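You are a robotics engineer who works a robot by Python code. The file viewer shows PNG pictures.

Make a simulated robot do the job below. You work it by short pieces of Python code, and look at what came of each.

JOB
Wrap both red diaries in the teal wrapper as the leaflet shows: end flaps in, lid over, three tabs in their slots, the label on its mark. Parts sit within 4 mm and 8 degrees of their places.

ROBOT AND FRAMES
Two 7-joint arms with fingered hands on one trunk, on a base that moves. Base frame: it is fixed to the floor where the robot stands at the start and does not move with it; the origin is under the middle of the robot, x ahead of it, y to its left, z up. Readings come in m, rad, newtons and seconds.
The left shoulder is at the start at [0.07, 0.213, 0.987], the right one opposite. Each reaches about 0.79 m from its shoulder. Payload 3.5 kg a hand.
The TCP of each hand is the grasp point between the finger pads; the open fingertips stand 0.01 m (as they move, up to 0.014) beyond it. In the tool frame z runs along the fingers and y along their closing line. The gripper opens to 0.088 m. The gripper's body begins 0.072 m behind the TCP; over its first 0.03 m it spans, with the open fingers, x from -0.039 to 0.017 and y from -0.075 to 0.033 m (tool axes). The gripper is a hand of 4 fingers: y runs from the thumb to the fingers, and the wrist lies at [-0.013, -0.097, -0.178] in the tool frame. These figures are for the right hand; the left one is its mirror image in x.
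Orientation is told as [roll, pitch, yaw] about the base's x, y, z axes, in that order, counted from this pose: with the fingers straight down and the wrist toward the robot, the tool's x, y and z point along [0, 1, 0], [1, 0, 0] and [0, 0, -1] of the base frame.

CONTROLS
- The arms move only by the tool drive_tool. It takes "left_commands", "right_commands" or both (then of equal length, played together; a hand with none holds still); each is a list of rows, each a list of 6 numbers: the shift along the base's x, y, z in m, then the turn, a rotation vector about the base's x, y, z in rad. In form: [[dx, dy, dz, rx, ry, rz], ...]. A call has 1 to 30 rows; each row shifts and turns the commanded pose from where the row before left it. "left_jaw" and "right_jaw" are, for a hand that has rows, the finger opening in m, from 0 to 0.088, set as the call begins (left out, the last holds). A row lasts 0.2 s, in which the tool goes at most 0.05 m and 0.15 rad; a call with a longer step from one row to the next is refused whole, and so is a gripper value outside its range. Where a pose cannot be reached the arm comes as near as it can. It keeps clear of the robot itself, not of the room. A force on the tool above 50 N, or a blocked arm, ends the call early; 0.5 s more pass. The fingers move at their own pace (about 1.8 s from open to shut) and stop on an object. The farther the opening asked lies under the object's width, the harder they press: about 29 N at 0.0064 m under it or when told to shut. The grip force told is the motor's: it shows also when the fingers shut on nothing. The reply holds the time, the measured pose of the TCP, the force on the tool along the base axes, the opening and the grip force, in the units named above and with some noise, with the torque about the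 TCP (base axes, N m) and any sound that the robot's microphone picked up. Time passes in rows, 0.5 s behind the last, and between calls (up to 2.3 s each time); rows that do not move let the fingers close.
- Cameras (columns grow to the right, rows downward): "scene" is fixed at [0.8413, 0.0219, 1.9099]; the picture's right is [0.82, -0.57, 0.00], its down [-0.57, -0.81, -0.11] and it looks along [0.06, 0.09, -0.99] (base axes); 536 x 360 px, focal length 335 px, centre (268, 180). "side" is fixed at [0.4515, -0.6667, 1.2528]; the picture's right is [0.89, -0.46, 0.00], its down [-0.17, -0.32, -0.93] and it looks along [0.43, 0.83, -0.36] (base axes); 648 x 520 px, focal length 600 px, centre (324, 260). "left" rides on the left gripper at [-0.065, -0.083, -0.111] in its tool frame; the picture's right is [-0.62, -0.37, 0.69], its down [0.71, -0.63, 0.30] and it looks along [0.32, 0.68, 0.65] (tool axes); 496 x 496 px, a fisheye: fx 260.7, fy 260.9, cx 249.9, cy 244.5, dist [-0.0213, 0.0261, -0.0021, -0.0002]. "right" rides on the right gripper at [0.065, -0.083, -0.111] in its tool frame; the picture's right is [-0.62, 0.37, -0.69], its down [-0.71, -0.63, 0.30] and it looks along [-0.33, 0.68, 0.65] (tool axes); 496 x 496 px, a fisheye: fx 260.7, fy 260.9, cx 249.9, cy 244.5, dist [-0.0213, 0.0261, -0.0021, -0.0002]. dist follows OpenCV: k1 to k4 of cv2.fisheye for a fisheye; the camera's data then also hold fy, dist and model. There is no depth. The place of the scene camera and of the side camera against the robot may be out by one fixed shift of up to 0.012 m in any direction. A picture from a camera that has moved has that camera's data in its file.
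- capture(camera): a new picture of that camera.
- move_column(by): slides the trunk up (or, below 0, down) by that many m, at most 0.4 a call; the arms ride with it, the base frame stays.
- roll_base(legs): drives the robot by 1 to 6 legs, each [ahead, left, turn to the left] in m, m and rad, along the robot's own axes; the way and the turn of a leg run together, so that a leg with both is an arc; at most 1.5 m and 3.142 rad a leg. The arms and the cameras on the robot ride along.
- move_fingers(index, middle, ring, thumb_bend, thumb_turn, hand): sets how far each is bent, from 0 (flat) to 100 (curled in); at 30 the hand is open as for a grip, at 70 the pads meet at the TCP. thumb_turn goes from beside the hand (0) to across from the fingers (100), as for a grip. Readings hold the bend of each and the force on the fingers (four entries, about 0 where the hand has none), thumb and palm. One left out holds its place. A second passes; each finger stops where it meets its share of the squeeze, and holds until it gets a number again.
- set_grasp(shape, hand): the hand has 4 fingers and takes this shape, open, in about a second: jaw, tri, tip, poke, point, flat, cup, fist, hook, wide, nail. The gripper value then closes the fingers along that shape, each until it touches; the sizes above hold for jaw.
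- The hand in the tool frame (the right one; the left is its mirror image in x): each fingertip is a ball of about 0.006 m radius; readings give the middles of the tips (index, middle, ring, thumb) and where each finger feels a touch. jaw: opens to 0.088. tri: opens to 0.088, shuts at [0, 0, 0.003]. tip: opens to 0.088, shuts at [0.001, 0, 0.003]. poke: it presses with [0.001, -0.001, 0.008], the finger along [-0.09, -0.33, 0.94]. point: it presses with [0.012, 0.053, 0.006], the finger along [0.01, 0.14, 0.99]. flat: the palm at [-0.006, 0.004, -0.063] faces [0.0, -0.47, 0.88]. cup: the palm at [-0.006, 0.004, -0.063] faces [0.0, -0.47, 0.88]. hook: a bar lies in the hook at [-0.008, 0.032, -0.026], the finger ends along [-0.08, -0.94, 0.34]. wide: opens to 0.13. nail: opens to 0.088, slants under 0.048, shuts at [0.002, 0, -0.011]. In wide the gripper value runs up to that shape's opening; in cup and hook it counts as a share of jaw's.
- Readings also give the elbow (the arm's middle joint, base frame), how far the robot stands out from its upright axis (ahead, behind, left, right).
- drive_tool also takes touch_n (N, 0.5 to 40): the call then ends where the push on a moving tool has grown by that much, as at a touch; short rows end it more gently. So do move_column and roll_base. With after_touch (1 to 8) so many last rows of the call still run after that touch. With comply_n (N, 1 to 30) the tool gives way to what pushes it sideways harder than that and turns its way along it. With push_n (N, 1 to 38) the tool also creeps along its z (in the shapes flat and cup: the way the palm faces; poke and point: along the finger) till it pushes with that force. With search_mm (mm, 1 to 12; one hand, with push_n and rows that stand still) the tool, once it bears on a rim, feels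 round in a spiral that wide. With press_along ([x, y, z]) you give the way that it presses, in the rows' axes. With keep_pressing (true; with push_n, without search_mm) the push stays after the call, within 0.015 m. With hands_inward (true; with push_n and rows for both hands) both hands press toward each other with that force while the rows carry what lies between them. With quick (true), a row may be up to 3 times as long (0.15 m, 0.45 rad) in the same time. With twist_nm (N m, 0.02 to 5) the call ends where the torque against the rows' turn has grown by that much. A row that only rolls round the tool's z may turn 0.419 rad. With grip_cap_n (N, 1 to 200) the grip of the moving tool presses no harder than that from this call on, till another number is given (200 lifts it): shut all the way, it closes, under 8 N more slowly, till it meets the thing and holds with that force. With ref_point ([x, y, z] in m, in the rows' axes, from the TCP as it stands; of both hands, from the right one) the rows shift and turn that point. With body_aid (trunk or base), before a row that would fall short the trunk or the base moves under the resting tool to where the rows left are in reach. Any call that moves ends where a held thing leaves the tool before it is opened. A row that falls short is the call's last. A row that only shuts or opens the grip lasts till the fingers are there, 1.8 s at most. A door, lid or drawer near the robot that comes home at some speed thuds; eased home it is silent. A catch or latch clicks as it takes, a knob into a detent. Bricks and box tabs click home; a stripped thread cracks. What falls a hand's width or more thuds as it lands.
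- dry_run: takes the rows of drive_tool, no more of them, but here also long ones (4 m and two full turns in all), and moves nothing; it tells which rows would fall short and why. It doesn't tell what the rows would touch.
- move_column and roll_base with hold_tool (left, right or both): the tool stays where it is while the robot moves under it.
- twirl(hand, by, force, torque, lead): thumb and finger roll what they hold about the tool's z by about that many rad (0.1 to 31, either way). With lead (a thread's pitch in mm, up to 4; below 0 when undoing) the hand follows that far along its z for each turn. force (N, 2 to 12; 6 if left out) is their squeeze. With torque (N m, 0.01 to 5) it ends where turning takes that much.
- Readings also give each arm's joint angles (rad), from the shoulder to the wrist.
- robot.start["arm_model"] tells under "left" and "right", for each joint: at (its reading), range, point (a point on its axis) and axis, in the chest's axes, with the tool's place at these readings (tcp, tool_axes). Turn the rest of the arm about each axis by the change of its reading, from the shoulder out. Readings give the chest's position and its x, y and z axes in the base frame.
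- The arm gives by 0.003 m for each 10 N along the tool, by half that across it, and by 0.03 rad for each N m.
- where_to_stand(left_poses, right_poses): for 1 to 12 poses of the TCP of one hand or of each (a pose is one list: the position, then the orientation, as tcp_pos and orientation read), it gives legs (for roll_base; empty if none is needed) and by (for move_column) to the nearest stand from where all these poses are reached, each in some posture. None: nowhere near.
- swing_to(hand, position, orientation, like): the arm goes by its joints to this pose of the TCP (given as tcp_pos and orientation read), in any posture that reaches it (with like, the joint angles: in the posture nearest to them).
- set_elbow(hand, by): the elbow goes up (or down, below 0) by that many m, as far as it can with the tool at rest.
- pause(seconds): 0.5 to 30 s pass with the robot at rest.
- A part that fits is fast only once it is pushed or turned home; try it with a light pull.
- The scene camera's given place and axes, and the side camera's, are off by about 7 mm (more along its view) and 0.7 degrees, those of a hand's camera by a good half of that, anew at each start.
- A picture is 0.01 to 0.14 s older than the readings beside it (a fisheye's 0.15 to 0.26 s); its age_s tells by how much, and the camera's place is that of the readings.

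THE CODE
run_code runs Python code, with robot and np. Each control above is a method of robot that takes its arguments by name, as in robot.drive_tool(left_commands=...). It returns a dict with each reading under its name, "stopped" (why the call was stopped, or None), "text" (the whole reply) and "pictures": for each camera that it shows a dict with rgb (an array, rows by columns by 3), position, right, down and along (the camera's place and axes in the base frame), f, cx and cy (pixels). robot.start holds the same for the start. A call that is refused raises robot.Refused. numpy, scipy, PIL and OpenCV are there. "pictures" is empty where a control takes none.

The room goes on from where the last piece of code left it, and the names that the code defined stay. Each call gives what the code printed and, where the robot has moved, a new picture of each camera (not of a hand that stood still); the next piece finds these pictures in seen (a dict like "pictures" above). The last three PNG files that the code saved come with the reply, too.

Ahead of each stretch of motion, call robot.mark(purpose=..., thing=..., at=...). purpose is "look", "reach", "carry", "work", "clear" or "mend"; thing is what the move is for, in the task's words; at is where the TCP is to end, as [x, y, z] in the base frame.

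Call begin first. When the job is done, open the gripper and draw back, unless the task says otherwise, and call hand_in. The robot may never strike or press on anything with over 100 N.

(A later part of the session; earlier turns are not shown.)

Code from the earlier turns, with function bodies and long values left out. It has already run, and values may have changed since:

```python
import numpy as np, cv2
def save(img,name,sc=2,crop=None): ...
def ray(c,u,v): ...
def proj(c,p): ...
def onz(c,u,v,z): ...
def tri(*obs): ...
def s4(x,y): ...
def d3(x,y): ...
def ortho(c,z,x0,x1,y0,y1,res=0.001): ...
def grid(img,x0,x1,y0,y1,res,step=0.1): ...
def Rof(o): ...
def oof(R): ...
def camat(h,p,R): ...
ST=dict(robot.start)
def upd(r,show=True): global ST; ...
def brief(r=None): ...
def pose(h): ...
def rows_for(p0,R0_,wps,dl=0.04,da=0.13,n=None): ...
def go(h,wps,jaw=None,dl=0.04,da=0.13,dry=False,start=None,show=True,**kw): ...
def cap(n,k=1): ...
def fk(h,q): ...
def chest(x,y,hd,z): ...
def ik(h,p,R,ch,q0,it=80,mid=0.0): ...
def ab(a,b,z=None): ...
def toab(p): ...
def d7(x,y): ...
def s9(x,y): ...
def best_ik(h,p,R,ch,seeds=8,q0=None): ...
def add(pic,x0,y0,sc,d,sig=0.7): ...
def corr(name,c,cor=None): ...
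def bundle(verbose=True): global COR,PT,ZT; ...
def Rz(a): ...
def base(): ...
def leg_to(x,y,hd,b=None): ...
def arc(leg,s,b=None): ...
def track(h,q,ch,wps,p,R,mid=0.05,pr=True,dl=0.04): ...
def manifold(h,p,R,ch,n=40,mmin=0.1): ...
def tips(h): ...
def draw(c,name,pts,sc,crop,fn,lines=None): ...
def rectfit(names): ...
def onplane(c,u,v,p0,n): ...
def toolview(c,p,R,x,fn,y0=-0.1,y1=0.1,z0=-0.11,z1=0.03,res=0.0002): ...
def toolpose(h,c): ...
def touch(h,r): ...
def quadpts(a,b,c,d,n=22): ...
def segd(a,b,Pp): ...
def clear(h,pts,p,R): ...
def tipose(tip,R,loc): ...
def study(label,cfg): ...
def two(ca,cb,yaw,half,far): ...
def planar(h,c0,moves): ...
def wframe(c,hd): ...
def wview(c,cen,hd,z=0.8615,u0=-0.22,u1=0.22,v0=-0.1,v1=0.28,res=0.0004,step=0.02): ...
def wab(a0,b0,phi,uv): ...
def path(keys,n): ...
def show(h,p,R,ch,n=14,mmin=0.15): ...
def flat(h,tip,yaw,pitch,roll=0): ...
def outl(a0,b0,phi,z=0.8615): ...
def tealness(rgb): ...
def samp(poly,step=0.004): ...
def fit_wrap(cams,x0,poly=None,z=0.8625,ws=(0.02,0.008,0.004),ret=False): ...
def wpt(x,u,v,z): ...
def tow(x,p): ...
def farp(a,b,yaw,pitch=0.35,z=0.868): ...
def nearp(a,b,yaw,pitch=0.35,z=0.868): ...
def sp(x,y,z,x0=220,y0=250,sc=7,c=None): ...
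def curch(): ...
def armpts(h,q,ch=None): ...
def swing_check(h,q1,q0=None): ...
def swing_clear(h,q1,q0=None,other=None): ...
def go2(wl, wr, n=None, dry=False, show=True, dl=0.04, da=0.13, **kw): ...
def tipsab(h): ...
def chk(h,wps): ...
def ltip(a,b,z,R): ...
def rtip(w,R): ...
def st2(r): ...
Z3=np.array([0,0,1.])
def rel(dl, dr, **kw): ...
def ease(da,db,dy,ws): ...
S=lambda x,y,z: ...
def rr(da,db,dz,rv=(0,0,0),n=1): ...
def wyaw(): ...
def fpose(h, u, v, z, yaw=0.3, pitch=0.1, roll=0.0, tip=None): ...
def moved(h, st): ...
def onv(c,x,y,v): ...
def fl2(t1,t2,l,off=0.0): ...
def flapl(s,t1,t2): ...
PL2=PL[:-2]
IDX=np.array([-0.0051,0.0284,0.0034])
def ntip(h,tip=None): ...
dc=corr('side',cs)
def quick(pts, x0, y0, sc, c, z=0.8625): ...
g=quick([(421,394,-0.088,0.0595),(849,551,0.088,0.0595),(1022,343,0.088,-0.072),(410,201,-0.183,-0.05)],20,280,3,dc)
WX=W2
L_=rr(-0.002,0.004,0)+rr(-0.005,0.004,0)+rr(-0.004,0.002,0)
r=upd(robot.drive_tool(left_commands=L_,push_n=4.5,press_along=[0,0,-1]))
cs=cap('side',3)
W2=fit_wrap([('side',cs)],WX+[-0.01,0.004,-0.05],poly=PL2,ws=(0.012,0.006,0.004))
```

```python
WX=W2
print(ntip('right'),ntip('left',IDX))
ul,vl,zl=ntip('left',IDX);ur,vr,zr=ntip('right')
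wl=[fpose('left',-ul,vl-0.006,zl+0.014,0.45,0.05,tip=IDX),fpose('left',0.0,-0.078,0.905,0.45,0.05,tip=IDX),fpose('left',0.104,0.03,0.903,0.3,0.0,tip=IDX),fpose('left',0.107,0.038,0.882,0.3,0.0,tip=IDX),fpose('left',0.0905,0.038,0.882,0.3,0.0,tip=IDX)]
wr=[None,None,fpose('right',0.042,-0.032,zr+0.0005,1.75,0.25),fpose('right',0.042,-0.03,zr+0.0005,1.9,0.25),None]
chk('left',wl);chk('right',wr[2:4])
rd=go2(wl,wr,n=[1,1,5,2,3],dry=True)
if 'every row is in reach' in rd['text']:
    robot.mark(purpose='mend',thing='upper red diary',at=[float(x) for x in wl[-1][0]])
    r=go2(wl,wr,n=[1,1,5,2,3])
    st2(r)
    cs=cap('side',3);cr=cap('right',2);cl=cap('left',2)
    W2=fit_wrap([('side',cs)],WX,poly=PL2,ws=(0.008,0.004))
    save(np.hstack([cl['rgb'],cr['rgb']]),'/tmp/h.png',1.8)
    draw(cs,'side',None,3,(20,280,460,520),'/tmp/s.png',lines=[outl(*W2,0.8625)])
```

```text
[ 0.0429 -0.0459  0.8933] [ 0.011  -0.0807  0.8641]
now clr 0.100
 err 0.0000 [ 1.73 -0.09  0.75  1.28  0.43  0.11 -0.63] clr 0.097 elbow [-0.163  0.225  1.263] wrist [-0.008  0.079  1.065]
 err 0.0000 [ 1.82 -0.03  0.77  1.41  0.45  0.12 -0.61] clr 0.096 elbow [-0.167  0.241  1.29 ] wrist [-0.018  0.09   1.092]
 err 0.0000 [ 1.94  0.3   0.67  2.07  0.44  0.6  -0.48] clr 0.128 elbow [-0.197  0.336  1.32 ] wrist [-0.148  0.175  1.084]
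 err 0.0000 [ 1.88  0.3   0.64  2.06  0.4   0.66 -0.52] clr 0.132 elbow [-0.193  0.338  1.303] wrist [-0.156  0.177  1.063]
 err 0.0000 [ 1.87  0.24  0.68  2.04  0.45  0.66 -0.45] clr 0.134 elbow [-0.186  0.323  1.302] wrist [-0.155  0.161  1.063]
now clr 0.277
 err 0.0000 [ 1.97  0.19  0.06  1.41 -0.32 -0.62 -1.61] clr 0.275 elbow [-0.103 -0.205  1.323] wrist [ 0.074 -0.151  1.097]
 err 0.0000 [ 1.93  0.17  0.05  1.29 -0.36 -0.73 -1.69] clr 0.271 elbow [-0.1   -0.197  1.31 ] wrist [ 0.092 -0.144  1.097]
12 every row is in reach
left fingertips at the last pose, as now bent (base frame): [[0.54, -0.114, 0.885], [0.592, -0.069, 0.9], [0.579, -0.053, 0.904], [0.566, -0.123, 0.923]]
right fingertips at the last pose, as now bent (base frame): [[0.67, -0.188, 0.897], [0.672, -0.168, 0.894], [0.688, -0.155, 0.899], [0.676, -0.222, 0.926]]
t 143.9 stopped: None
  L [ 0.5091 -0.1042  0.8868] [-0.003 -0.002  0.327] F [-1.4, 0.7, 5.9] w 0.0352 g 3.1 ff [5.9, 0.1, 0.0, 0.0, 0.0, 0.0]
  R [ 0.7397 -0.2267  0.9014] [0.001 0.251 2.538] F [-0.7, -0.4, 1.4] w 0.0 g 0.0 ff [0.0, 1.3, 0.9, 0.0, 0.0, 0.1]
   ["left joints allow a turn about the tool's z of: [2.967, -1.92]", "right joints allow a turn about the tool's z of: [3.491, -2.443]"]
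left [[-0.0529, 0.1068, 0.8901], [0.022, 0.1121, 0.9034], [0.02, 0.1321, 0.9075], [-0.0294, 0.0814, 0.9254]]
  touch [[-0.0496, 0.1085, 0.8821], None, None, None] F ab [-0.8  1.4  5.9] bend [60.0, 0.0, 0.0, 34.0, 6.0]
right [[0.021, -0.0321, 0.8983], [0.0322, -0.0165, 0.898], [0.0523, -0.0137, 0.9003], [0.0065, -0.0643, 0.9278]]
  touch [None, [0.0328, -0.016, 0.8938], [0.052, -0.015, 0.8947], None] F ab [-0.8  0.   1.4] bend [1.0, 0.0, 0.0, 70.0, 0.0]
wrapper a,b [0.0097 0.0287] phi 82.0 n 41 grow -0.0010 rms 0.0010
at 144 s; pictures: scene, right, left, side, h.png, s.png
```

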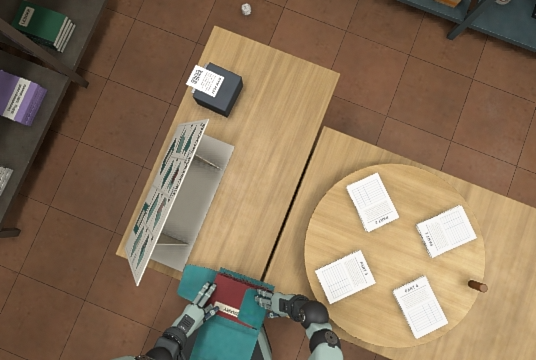

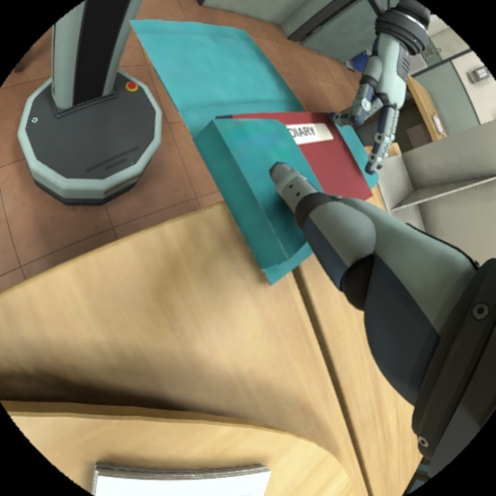

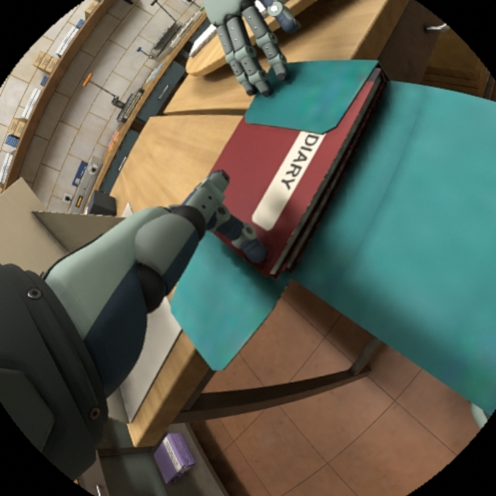

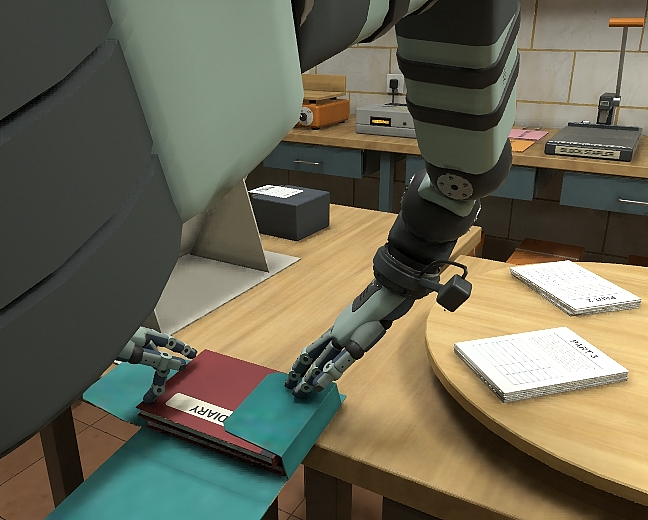

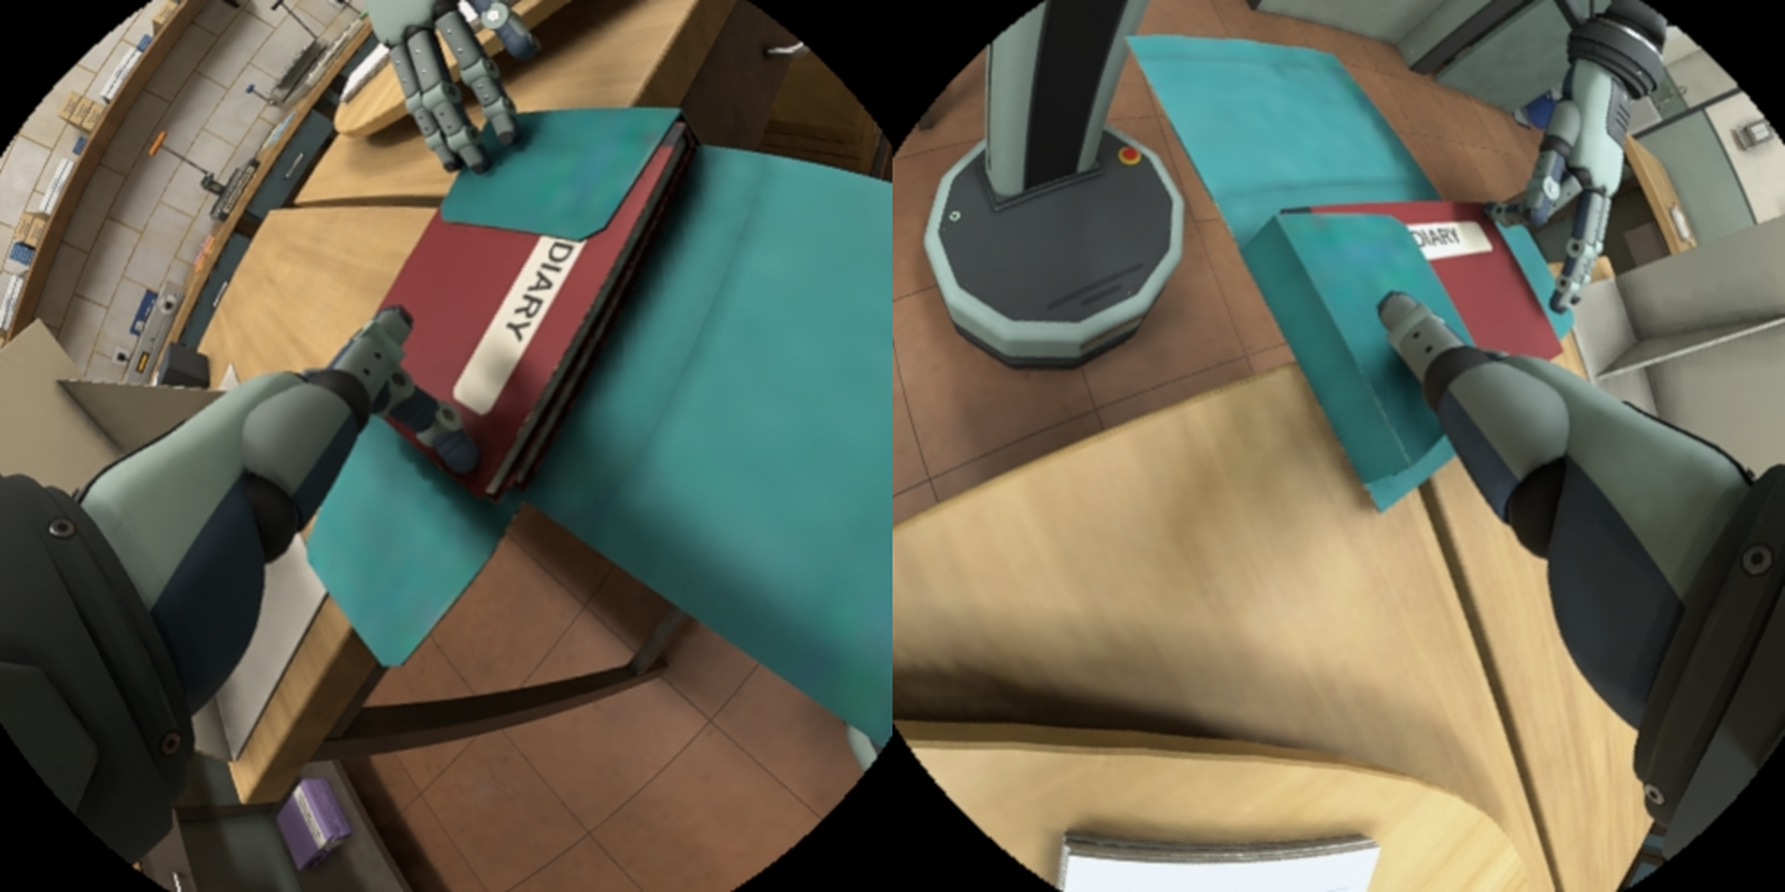

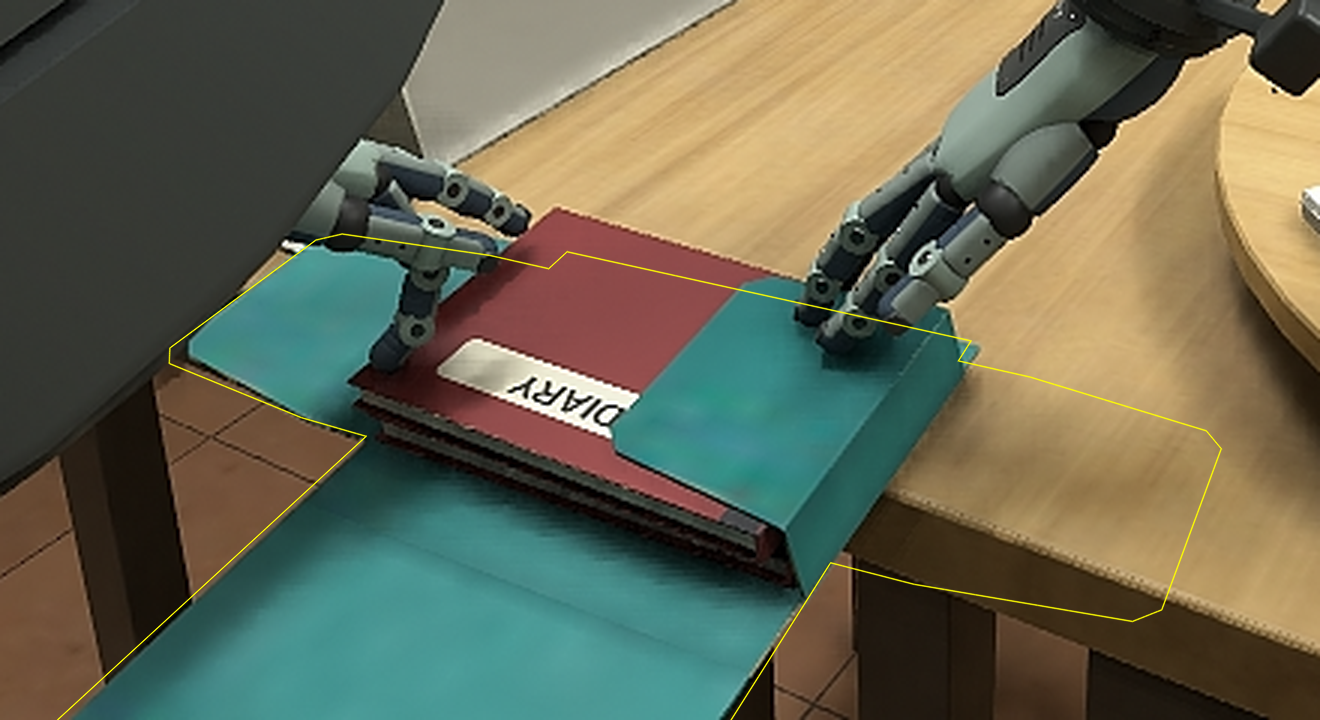

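```python
L_=rr(0,0,0.008)+rr(0,0.002,0.010)+rr(0,0.012,0.002)+rr(0,0.010,0)
robot.mark(purpose='mend',thing='upper red diary',at=[float(x) for x in pose('left')[0]+np.sum(L_,0)[:3]])
r=upd(robot.drive_tool(left_commands=L_))
st2(r)
cs=cap('side',3);cr=cap('right',2);cl=cap('left',2)
W2=fit_wrap([('side',cs)],WX,poly=PL2,ws=(0.008,0.004))
save(np.hstack([cl['rgb'],cr['rgb']]),'/tmp/h.png',1.8)
draw(cs,'side',None,3,(20,280,460,520),'/tmp/s.png',lines=[outl(*W2,0.8625)])
```

```text
t 145.1 stopped: None
  L [ 0.496  -0.0846  0.9054] [-0.004  0.005  0.327] F [0.2, 0.2, -0.2] w 0.0335 g 0.1 ff [0.1, 0.0, 0.1, 0.1, 0.1, 0.0]
  R [ 0.7408 -0.2263  0.9009] [0.001 0.254 2.534] F [0.0, -0.6, 0.4] w 0.0 g 0.1 ff [0.1, 1.1, 0.0, 0.0, 0.0, 0.1]
   ["left joints allow a turn about the tool's z of: [2.967, -2.269]"]
left [[-0.0492, 0.1277, 0.9064], [0.0219, 0.1357, 0.9213], [0.02, 0.1557, 0.9255], [-0.0294, 0.1049, 0.9437]]
  touch [] F ab [ 0.3  0.1 -0.2] bend [55.0, 0.0, 0.0, 34.0, 6.0]
right [[0.0225, -0.0322, 0.8975], [0.0344, -0.0157, 0.8939], [0.0538, -0.014, 0.8995], [0.0078, -0.0643, 0.9271]]
  touch [None, [0.0349, -0.0161, 0.8896], None, None] F ab [-0.3 -0.5  0.4] bend [1.0, 0.0, 0.0, 70.0, 0.0]
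wrapper a,b [0.0049 0.0257] phi 86.7 n 87 grow 0.0003 rms 0.0009
at 145 s; pictures: scene, left, side, h.png, s.png
```

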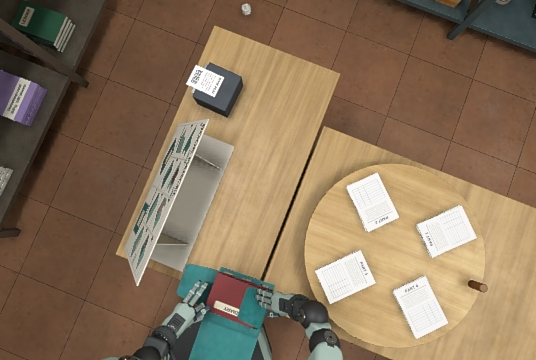

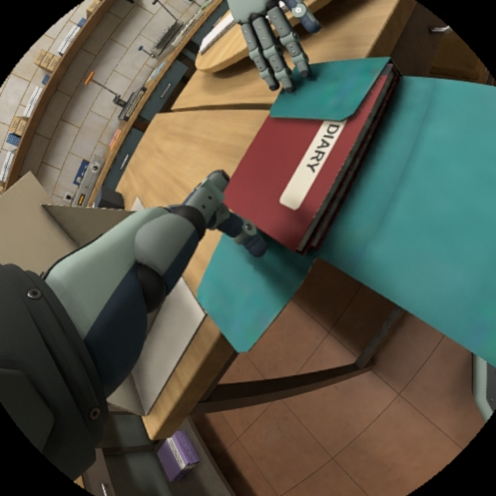

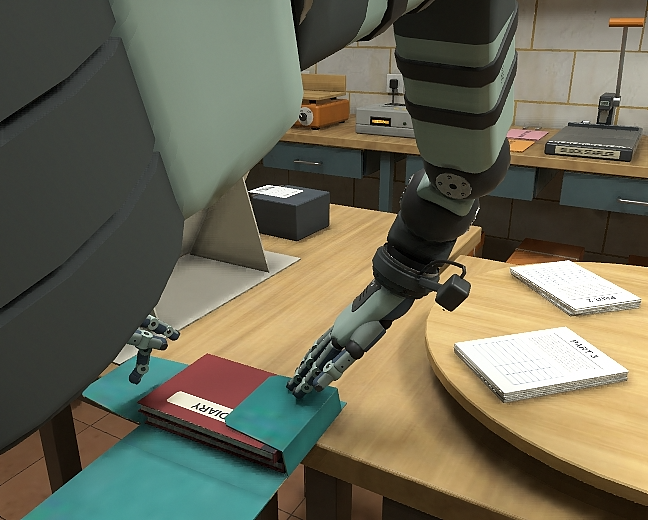

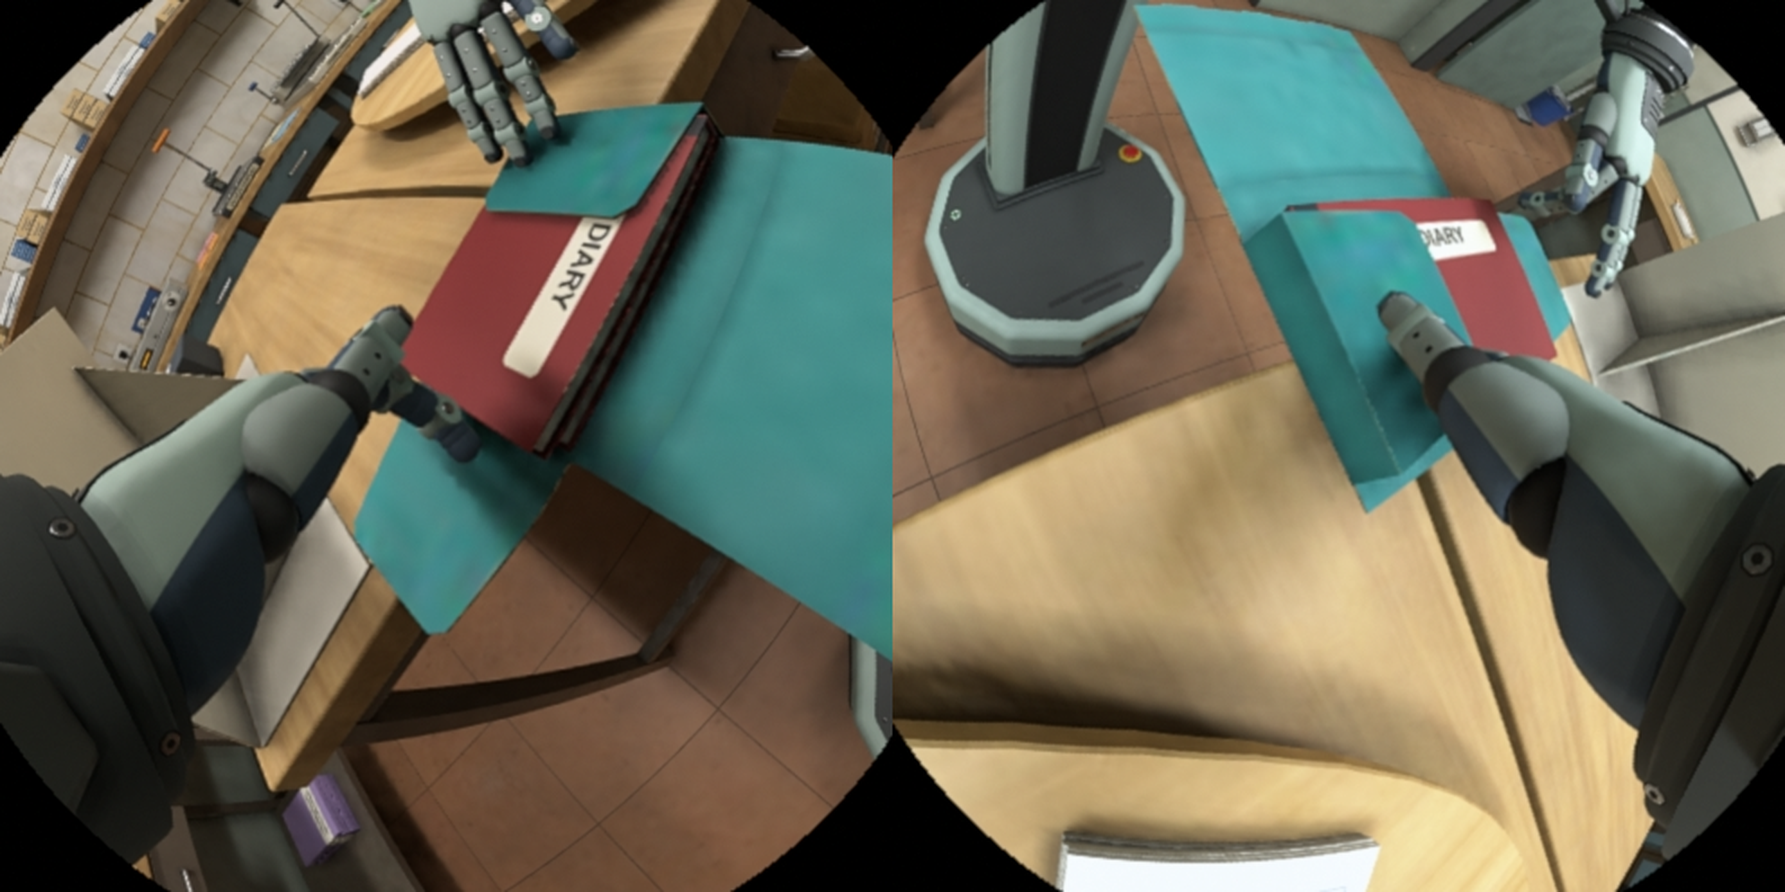

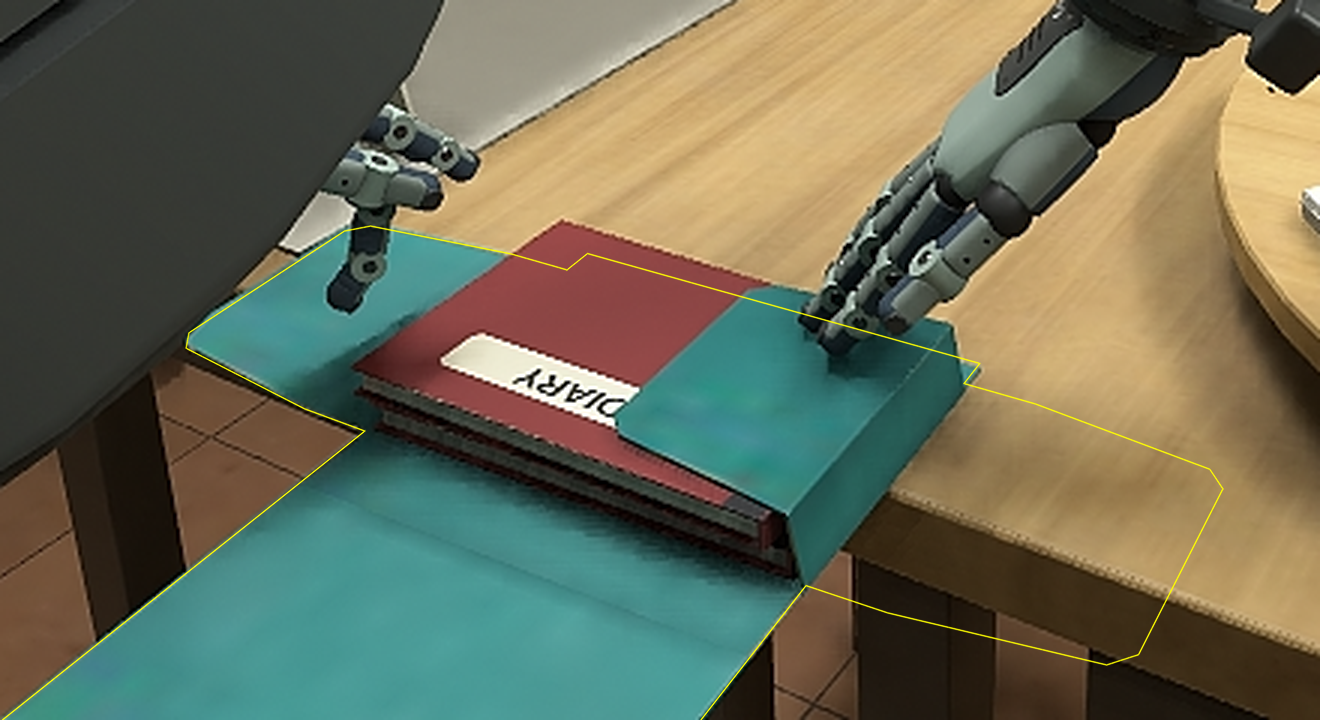

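```python
WX=W2;dc=corr('side',cs)
print(ST['left_fingertips'])
IDX=np.array(ST['left_fingertips'][0]);print(ntip('left',IDX),ntip('right'))
for n,(x,y,z) in dict(uNL=(352,368,.8865),uFL=(563,219,.8865),uNR=(763,519,.8865),bNR=(795,578,.8625),bNL=(376,427,.8625)).items():
    q=sp(x,y,z,20,280,3,dc);print(n,tow(W2,ab(*q,z)).round(4))
wl=[fpose('left',0.111,0.04,0.897,0.3,0.0,tip=IDX)+(1,),fpose('left',0.111,0.036,0.879,0.3,0.0,tip=IDX)+(2,),fpose('left',0.101,0.036,0.879,0.3,0.0,tip=IDX)+(1,),fpose('left',0.0915,0.036,0.879,0.3,0.0,tip=IDX)+(3,)]
p,R=wl[-1][:2];print([np.r_[tow(WX,t),t[2]].round(4) for t in p+np.array(ST['left_fingertips'])@R.T])
robot.mark(purpose='mend',thing='upper red diary',at=[float(x) for x in wl[-1][0]])
r=go('left',wl)
st2(r)
cs=cap('side',3);cr=cap('right',2);cl=cap('left',2)
W2=fit_wrap([('side',cs)],WX,poly=PL2,ws=(0.008,0.004))
save(np.hstack([cl['rgb'],cr['rgb']]),'/tmp/h.png',1.8)
draw(cs,'side',None,3,(20,280,460,520),'/tmp/s.png',lines=[outl(*W2,0.8625)])
```

```text
[[-0.0168, 0.0226, -0.001], [0.0087, 0.0893, -0.0164], [0.0276, 0.0824, -0.0206], [-0.034, 0.0473, -0.0384]]
[-0.105   0.048   0.9064] [ 0.0441 -0.0275  0.8937]
uNL [-0.0913  0.0582]
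uFL [-0.087 -0.057]
uNR [0.0762 0.0638]
bNR [0.0835 0.0581]
bNL [-0.0857  0.0561]
[array([-0.0915,  0.036 ,  0.879 ]), array([-0.0961, -0.0353,  0.8944]), array([-0.1162, -0.0343,  0.8986]), array([-0.0678,  0.0175,  0.9164])]
t 147.1 stopped: None
  L [ 0.5143 -0.0893  0.8774] [ 0.002 -0.003  0.337] F [-1.9, 1.6, 1.8] w 0.0347 g 1.9 ff [3.5, 0.1, 0.1, 0.0, 0.0, 0.1]
  R [ 0.7405 -0.2265  0.9009] [-0.001  0.254  2.534] F [1.3, -1.0, 1.5] w 0.0 g 0.0 ff [0.1, 1.2, 0.0, 0.0, 0.1, 0.0]
   ["left joints allow a turn about the tool's z of: [3.142, -1.92]"]
left [[-0.0376, 0.1163, 0.8788], [0.0346, 0.1225, 0.8941], [0.0325, 0.1425, 0.8983], [-0.0165, 0.0912, 0.9159]]
  touch [[-0.0286, 0.1065, 0.8863], None, None, None] F ab [-0.7  2.4  1.8] bend [57.0, 0.0, 0.0, 34.0, 6.0]
right [[0.0221, -0.0323, 0.8975], [0.0328, -0.016, 0.8965], [0.0534, -0.014, 0.8996], [0.0073, -0.0643, 0.927]]
  touch [None, [0.0335, -0.0165, 0.8905], None, None] F ab [ 0.5 -1.5  1.5] bend [1.0, 0.0, 0.0, 70.0, 0.0]
wrapper a,b [0.0072 0.0209] phi 85.8 n 85 grow 0.0006 rms 0.0009
at 147 s; pictures: scene, left, side, h.png, s.png
```

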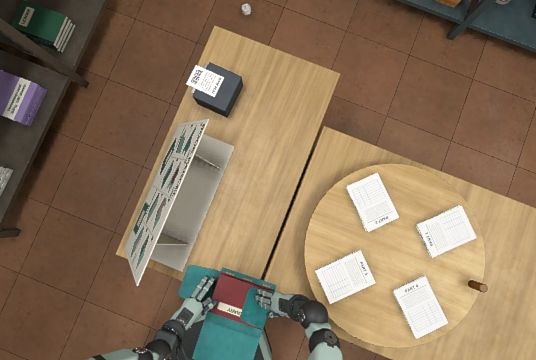

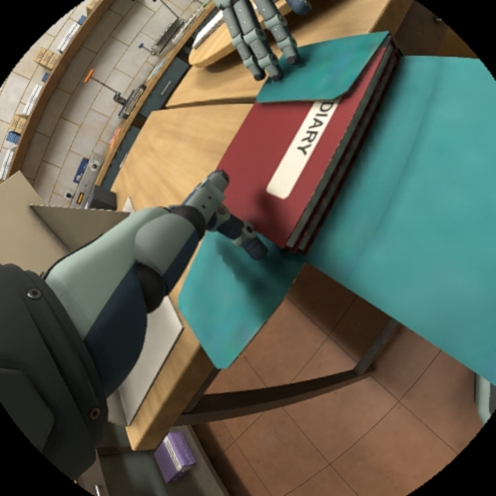

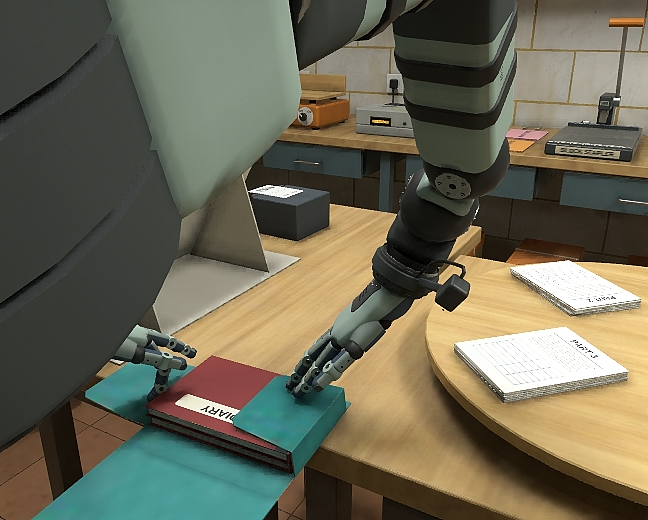

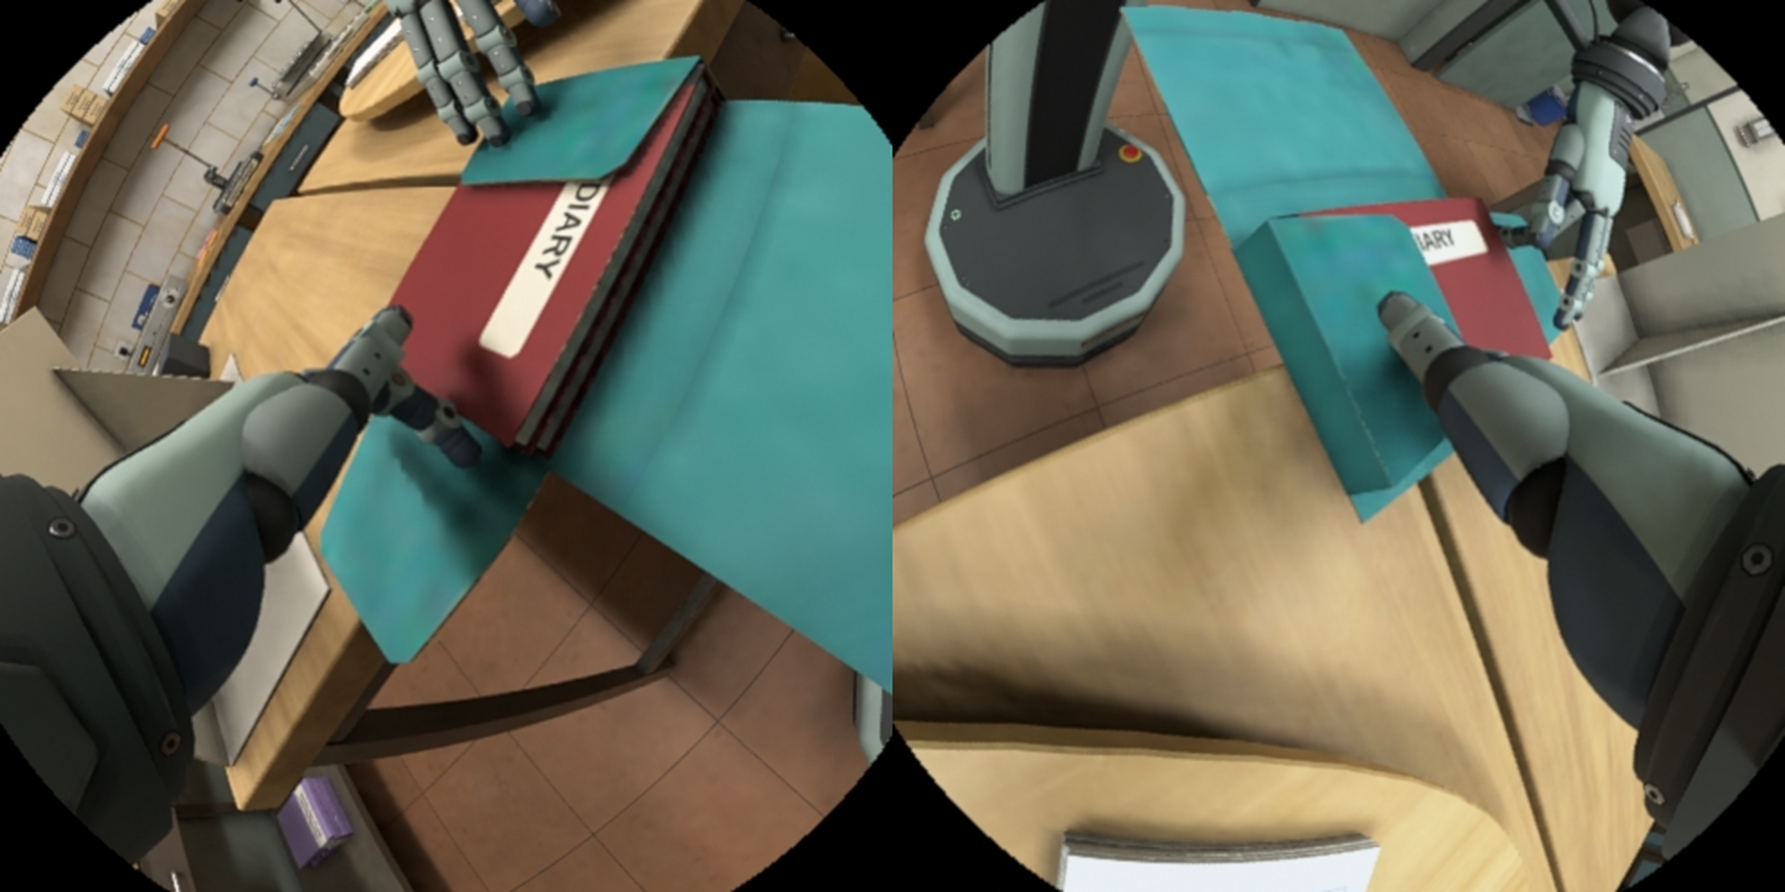

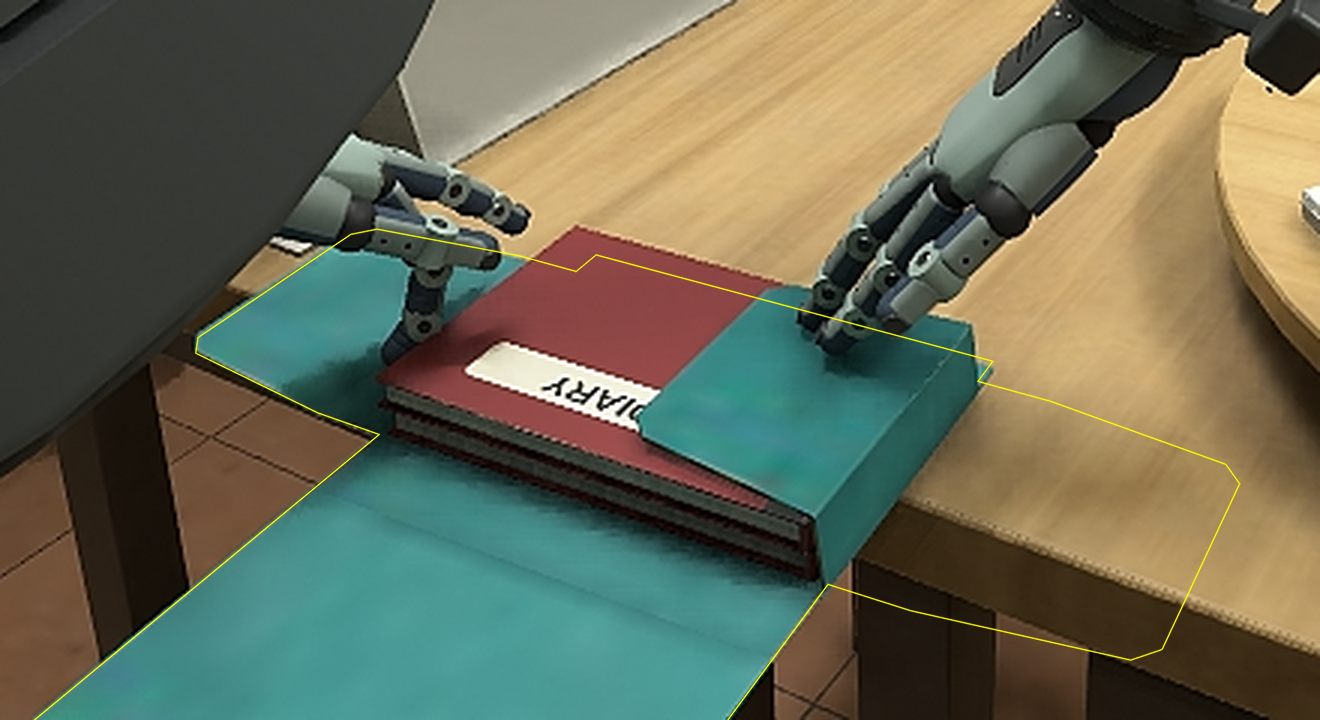

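```python
WX=W2
print(ntip('left'),ntip('right'))
wl=[fpose('left',0.122,-0.03,0.899,0.3,0.0)+(1,),fpose('left',0.165,0.085,0.90,0.45,-0.08)+(4,),fpose('left',0.165,0.092,0.868,0.5,-0.17)+(1,),fpose('left',0.16,0.083,0.828,0.5,-0.25)+(2,),fpose('left',0.157,0.05,0.827,0.5,-0.25)+(1,),fpose('left',0.156,0.024,0.829,0.5,-0.25)+(2,)]
chk('left',wl)
p,R=wl[-1][:2];print([np.r_[toab(t),t[2]].round(4) for t in p+np.array(ST['left_fingertips'])@R.T])
rd=go('left',wl,dry=True)
if 'every row is in reach' in rd['text']:
    robot.mark(purpose='work',thing='right end flap',at=[float(x) for x in pose('right')[0]-0.005*Z3])
    r=upd(robot.drive_tool(right_commands=[[0,0,0,0,0,0]]*3,push_n=7,press_along=[0,0,-1],keep_pressing=True))
    robot.mark(purpose='reach',thing='left end flap',at=[float(x) for x in wl[-1][0]])
    r=go('left',wl)
    st2(r)
    cs=cap('side',3);cr=cap('right',2);cl=cap('left',2)
    W2=fit_wrap([('side',cs)],WX,poly=PL2,ws=(0.008,0.004))
    save(np.hstack([cl['rgb'],cr['rgb']]),'/tmp/h.png',1.8)
    draw(cs,'side',None,3,(20,280,460,520),'/tmp/s.png',lines=[outl(*W2,0.8625)])
```

```text
[-0.0998 -0.0341  0.8932] [ 0.0396 -0.0244  0.8937]
now clr 0.127
 err 0.0000 [ 1.88  0.33  0.62  2.03  0.36  0.64 -0.56] clr 0.123 elbow [-0.198  0.347  1.303] wrist [-0.152  0.19   1.061]
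 err 0.0001 [ 1.79  0.76  0.3   2.39 -0.36  0.83 -1.54] clr 0.173 elbow [-0.275  0.454  1.261] wrist [-0.272  0.255  1.047]
 err 0.0001 [ 1.51  0.83  0.34  2.25 -0.71  0.7  -1.92] clr 0.190 elbow [-0.293  0.464  1.2  ] wrist [-0.286  0.269  0.997]
 err 0.0000 [ 1.28  0.75  0.41  2.04 -0.89  0.62 -1.99] clr 0.204 elbow [-0.287  0.446  1.149] wrist [-0.286  0.269  0.939]
 err 0.0000 [ 1.34  0.7   0.44  1.96 -0.75  0.62 -1.83] clr 0.183 elbow [-0.272  0.438  1.16 ] wrist [-0.253  0.268  0.938]
 err 0.0000 [ 1.38  0.67  0.47  1.91 -0.65  0.6  -1.72] clr 0.159 elbow [-0.262  0.433  1.17 ] wrist [-0.227  0.269  0.94 ]
[array([-0.0946,  0.1789,  0.7986]), array([-0.0277,  0.1743,  0.8301]), array([-0.0269,  0.1947,  0.8324]), array([-0.0874,  0.1545,  0.841 ])]
11 every row is in reach
left fingertips at the last pose, as now bent (base frame): [[0.458, -0.076, 0.798], [0.515, -0.043, 0.829], [0.505, -0.025, 0.832], [0.476, -0.092, 0.841]]
t 148.5 stopped: None
  L [ 0.5143 -0.0893  0.8774] [ 0.002 -0.003  0.337] F [-2.9, 2.0, 2.6] w 0.0347 g 2.1 ff [3.8, 0.0, 0.1, 0.1, 0.1, 0.0]
  R [ 0.7394 -0.225   0.8991] [-0.002  0.25   2.533] F [1.4, -0.9, 4.3] w 0.0 g 0.0 ff [0.1, 3.7, 0.0, 0.0, 0.0, 0.0]
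   ["right joints allow a turn about the tool's z of: [3.491, -2.443]"]
t 151.2 stopped: None
  L [ 0.4342 -0.0653  0.7899] [ 0.001 -0.251  0.156] F [-0.3, -0.2, -0.5] w 0.0335 g 0.1 ff [0.0, 0.0, 0.0, 0.0, 0.0, 0.1]
  R [ 0.7399 -0.2258  0.8951] [-0.007  0.235  2.534] F [1.1, -0.7, 8.0] w 0.0 g 0.0 ff [0.0, 7.9, 0.0, 0.1, 0.1, 0.0]
   ["left joints allow a turn about the tool's z of: [2.793, -2.269]"]
left [[-0.0941, 0.175, 0.7961], [-0.0292, 0.1736, 0.828], [-0.0284, 0.194, 0.8303], [-0.0888, 0.1537, 0.8388]]
  touch [] F ab [-0.4 -0.  -0.5] bend [55.0, 0.0, 0.0, 34.0, 6.0]
right [[0.0192, -0.0291, 0.8954], [0.0328, -0.0128, 0.8916], [0.0532, -0.0131, 0.8956], [0.0072, -0.064, 0.9221]]
  touch [None, [0.0327, -0.0127, 0.8883], None, None] F ab [ 0.5 -1.2  8. ] bend [0.0, 0.0, 0.0, 70.0, 0.0]
wrapper a,b [0.0043 0.0194] phi 86.6 n 68 grow 0.0003 rms 0.0009
at 151 s; pictures: scene, right, left, side, h.png, s.png
```

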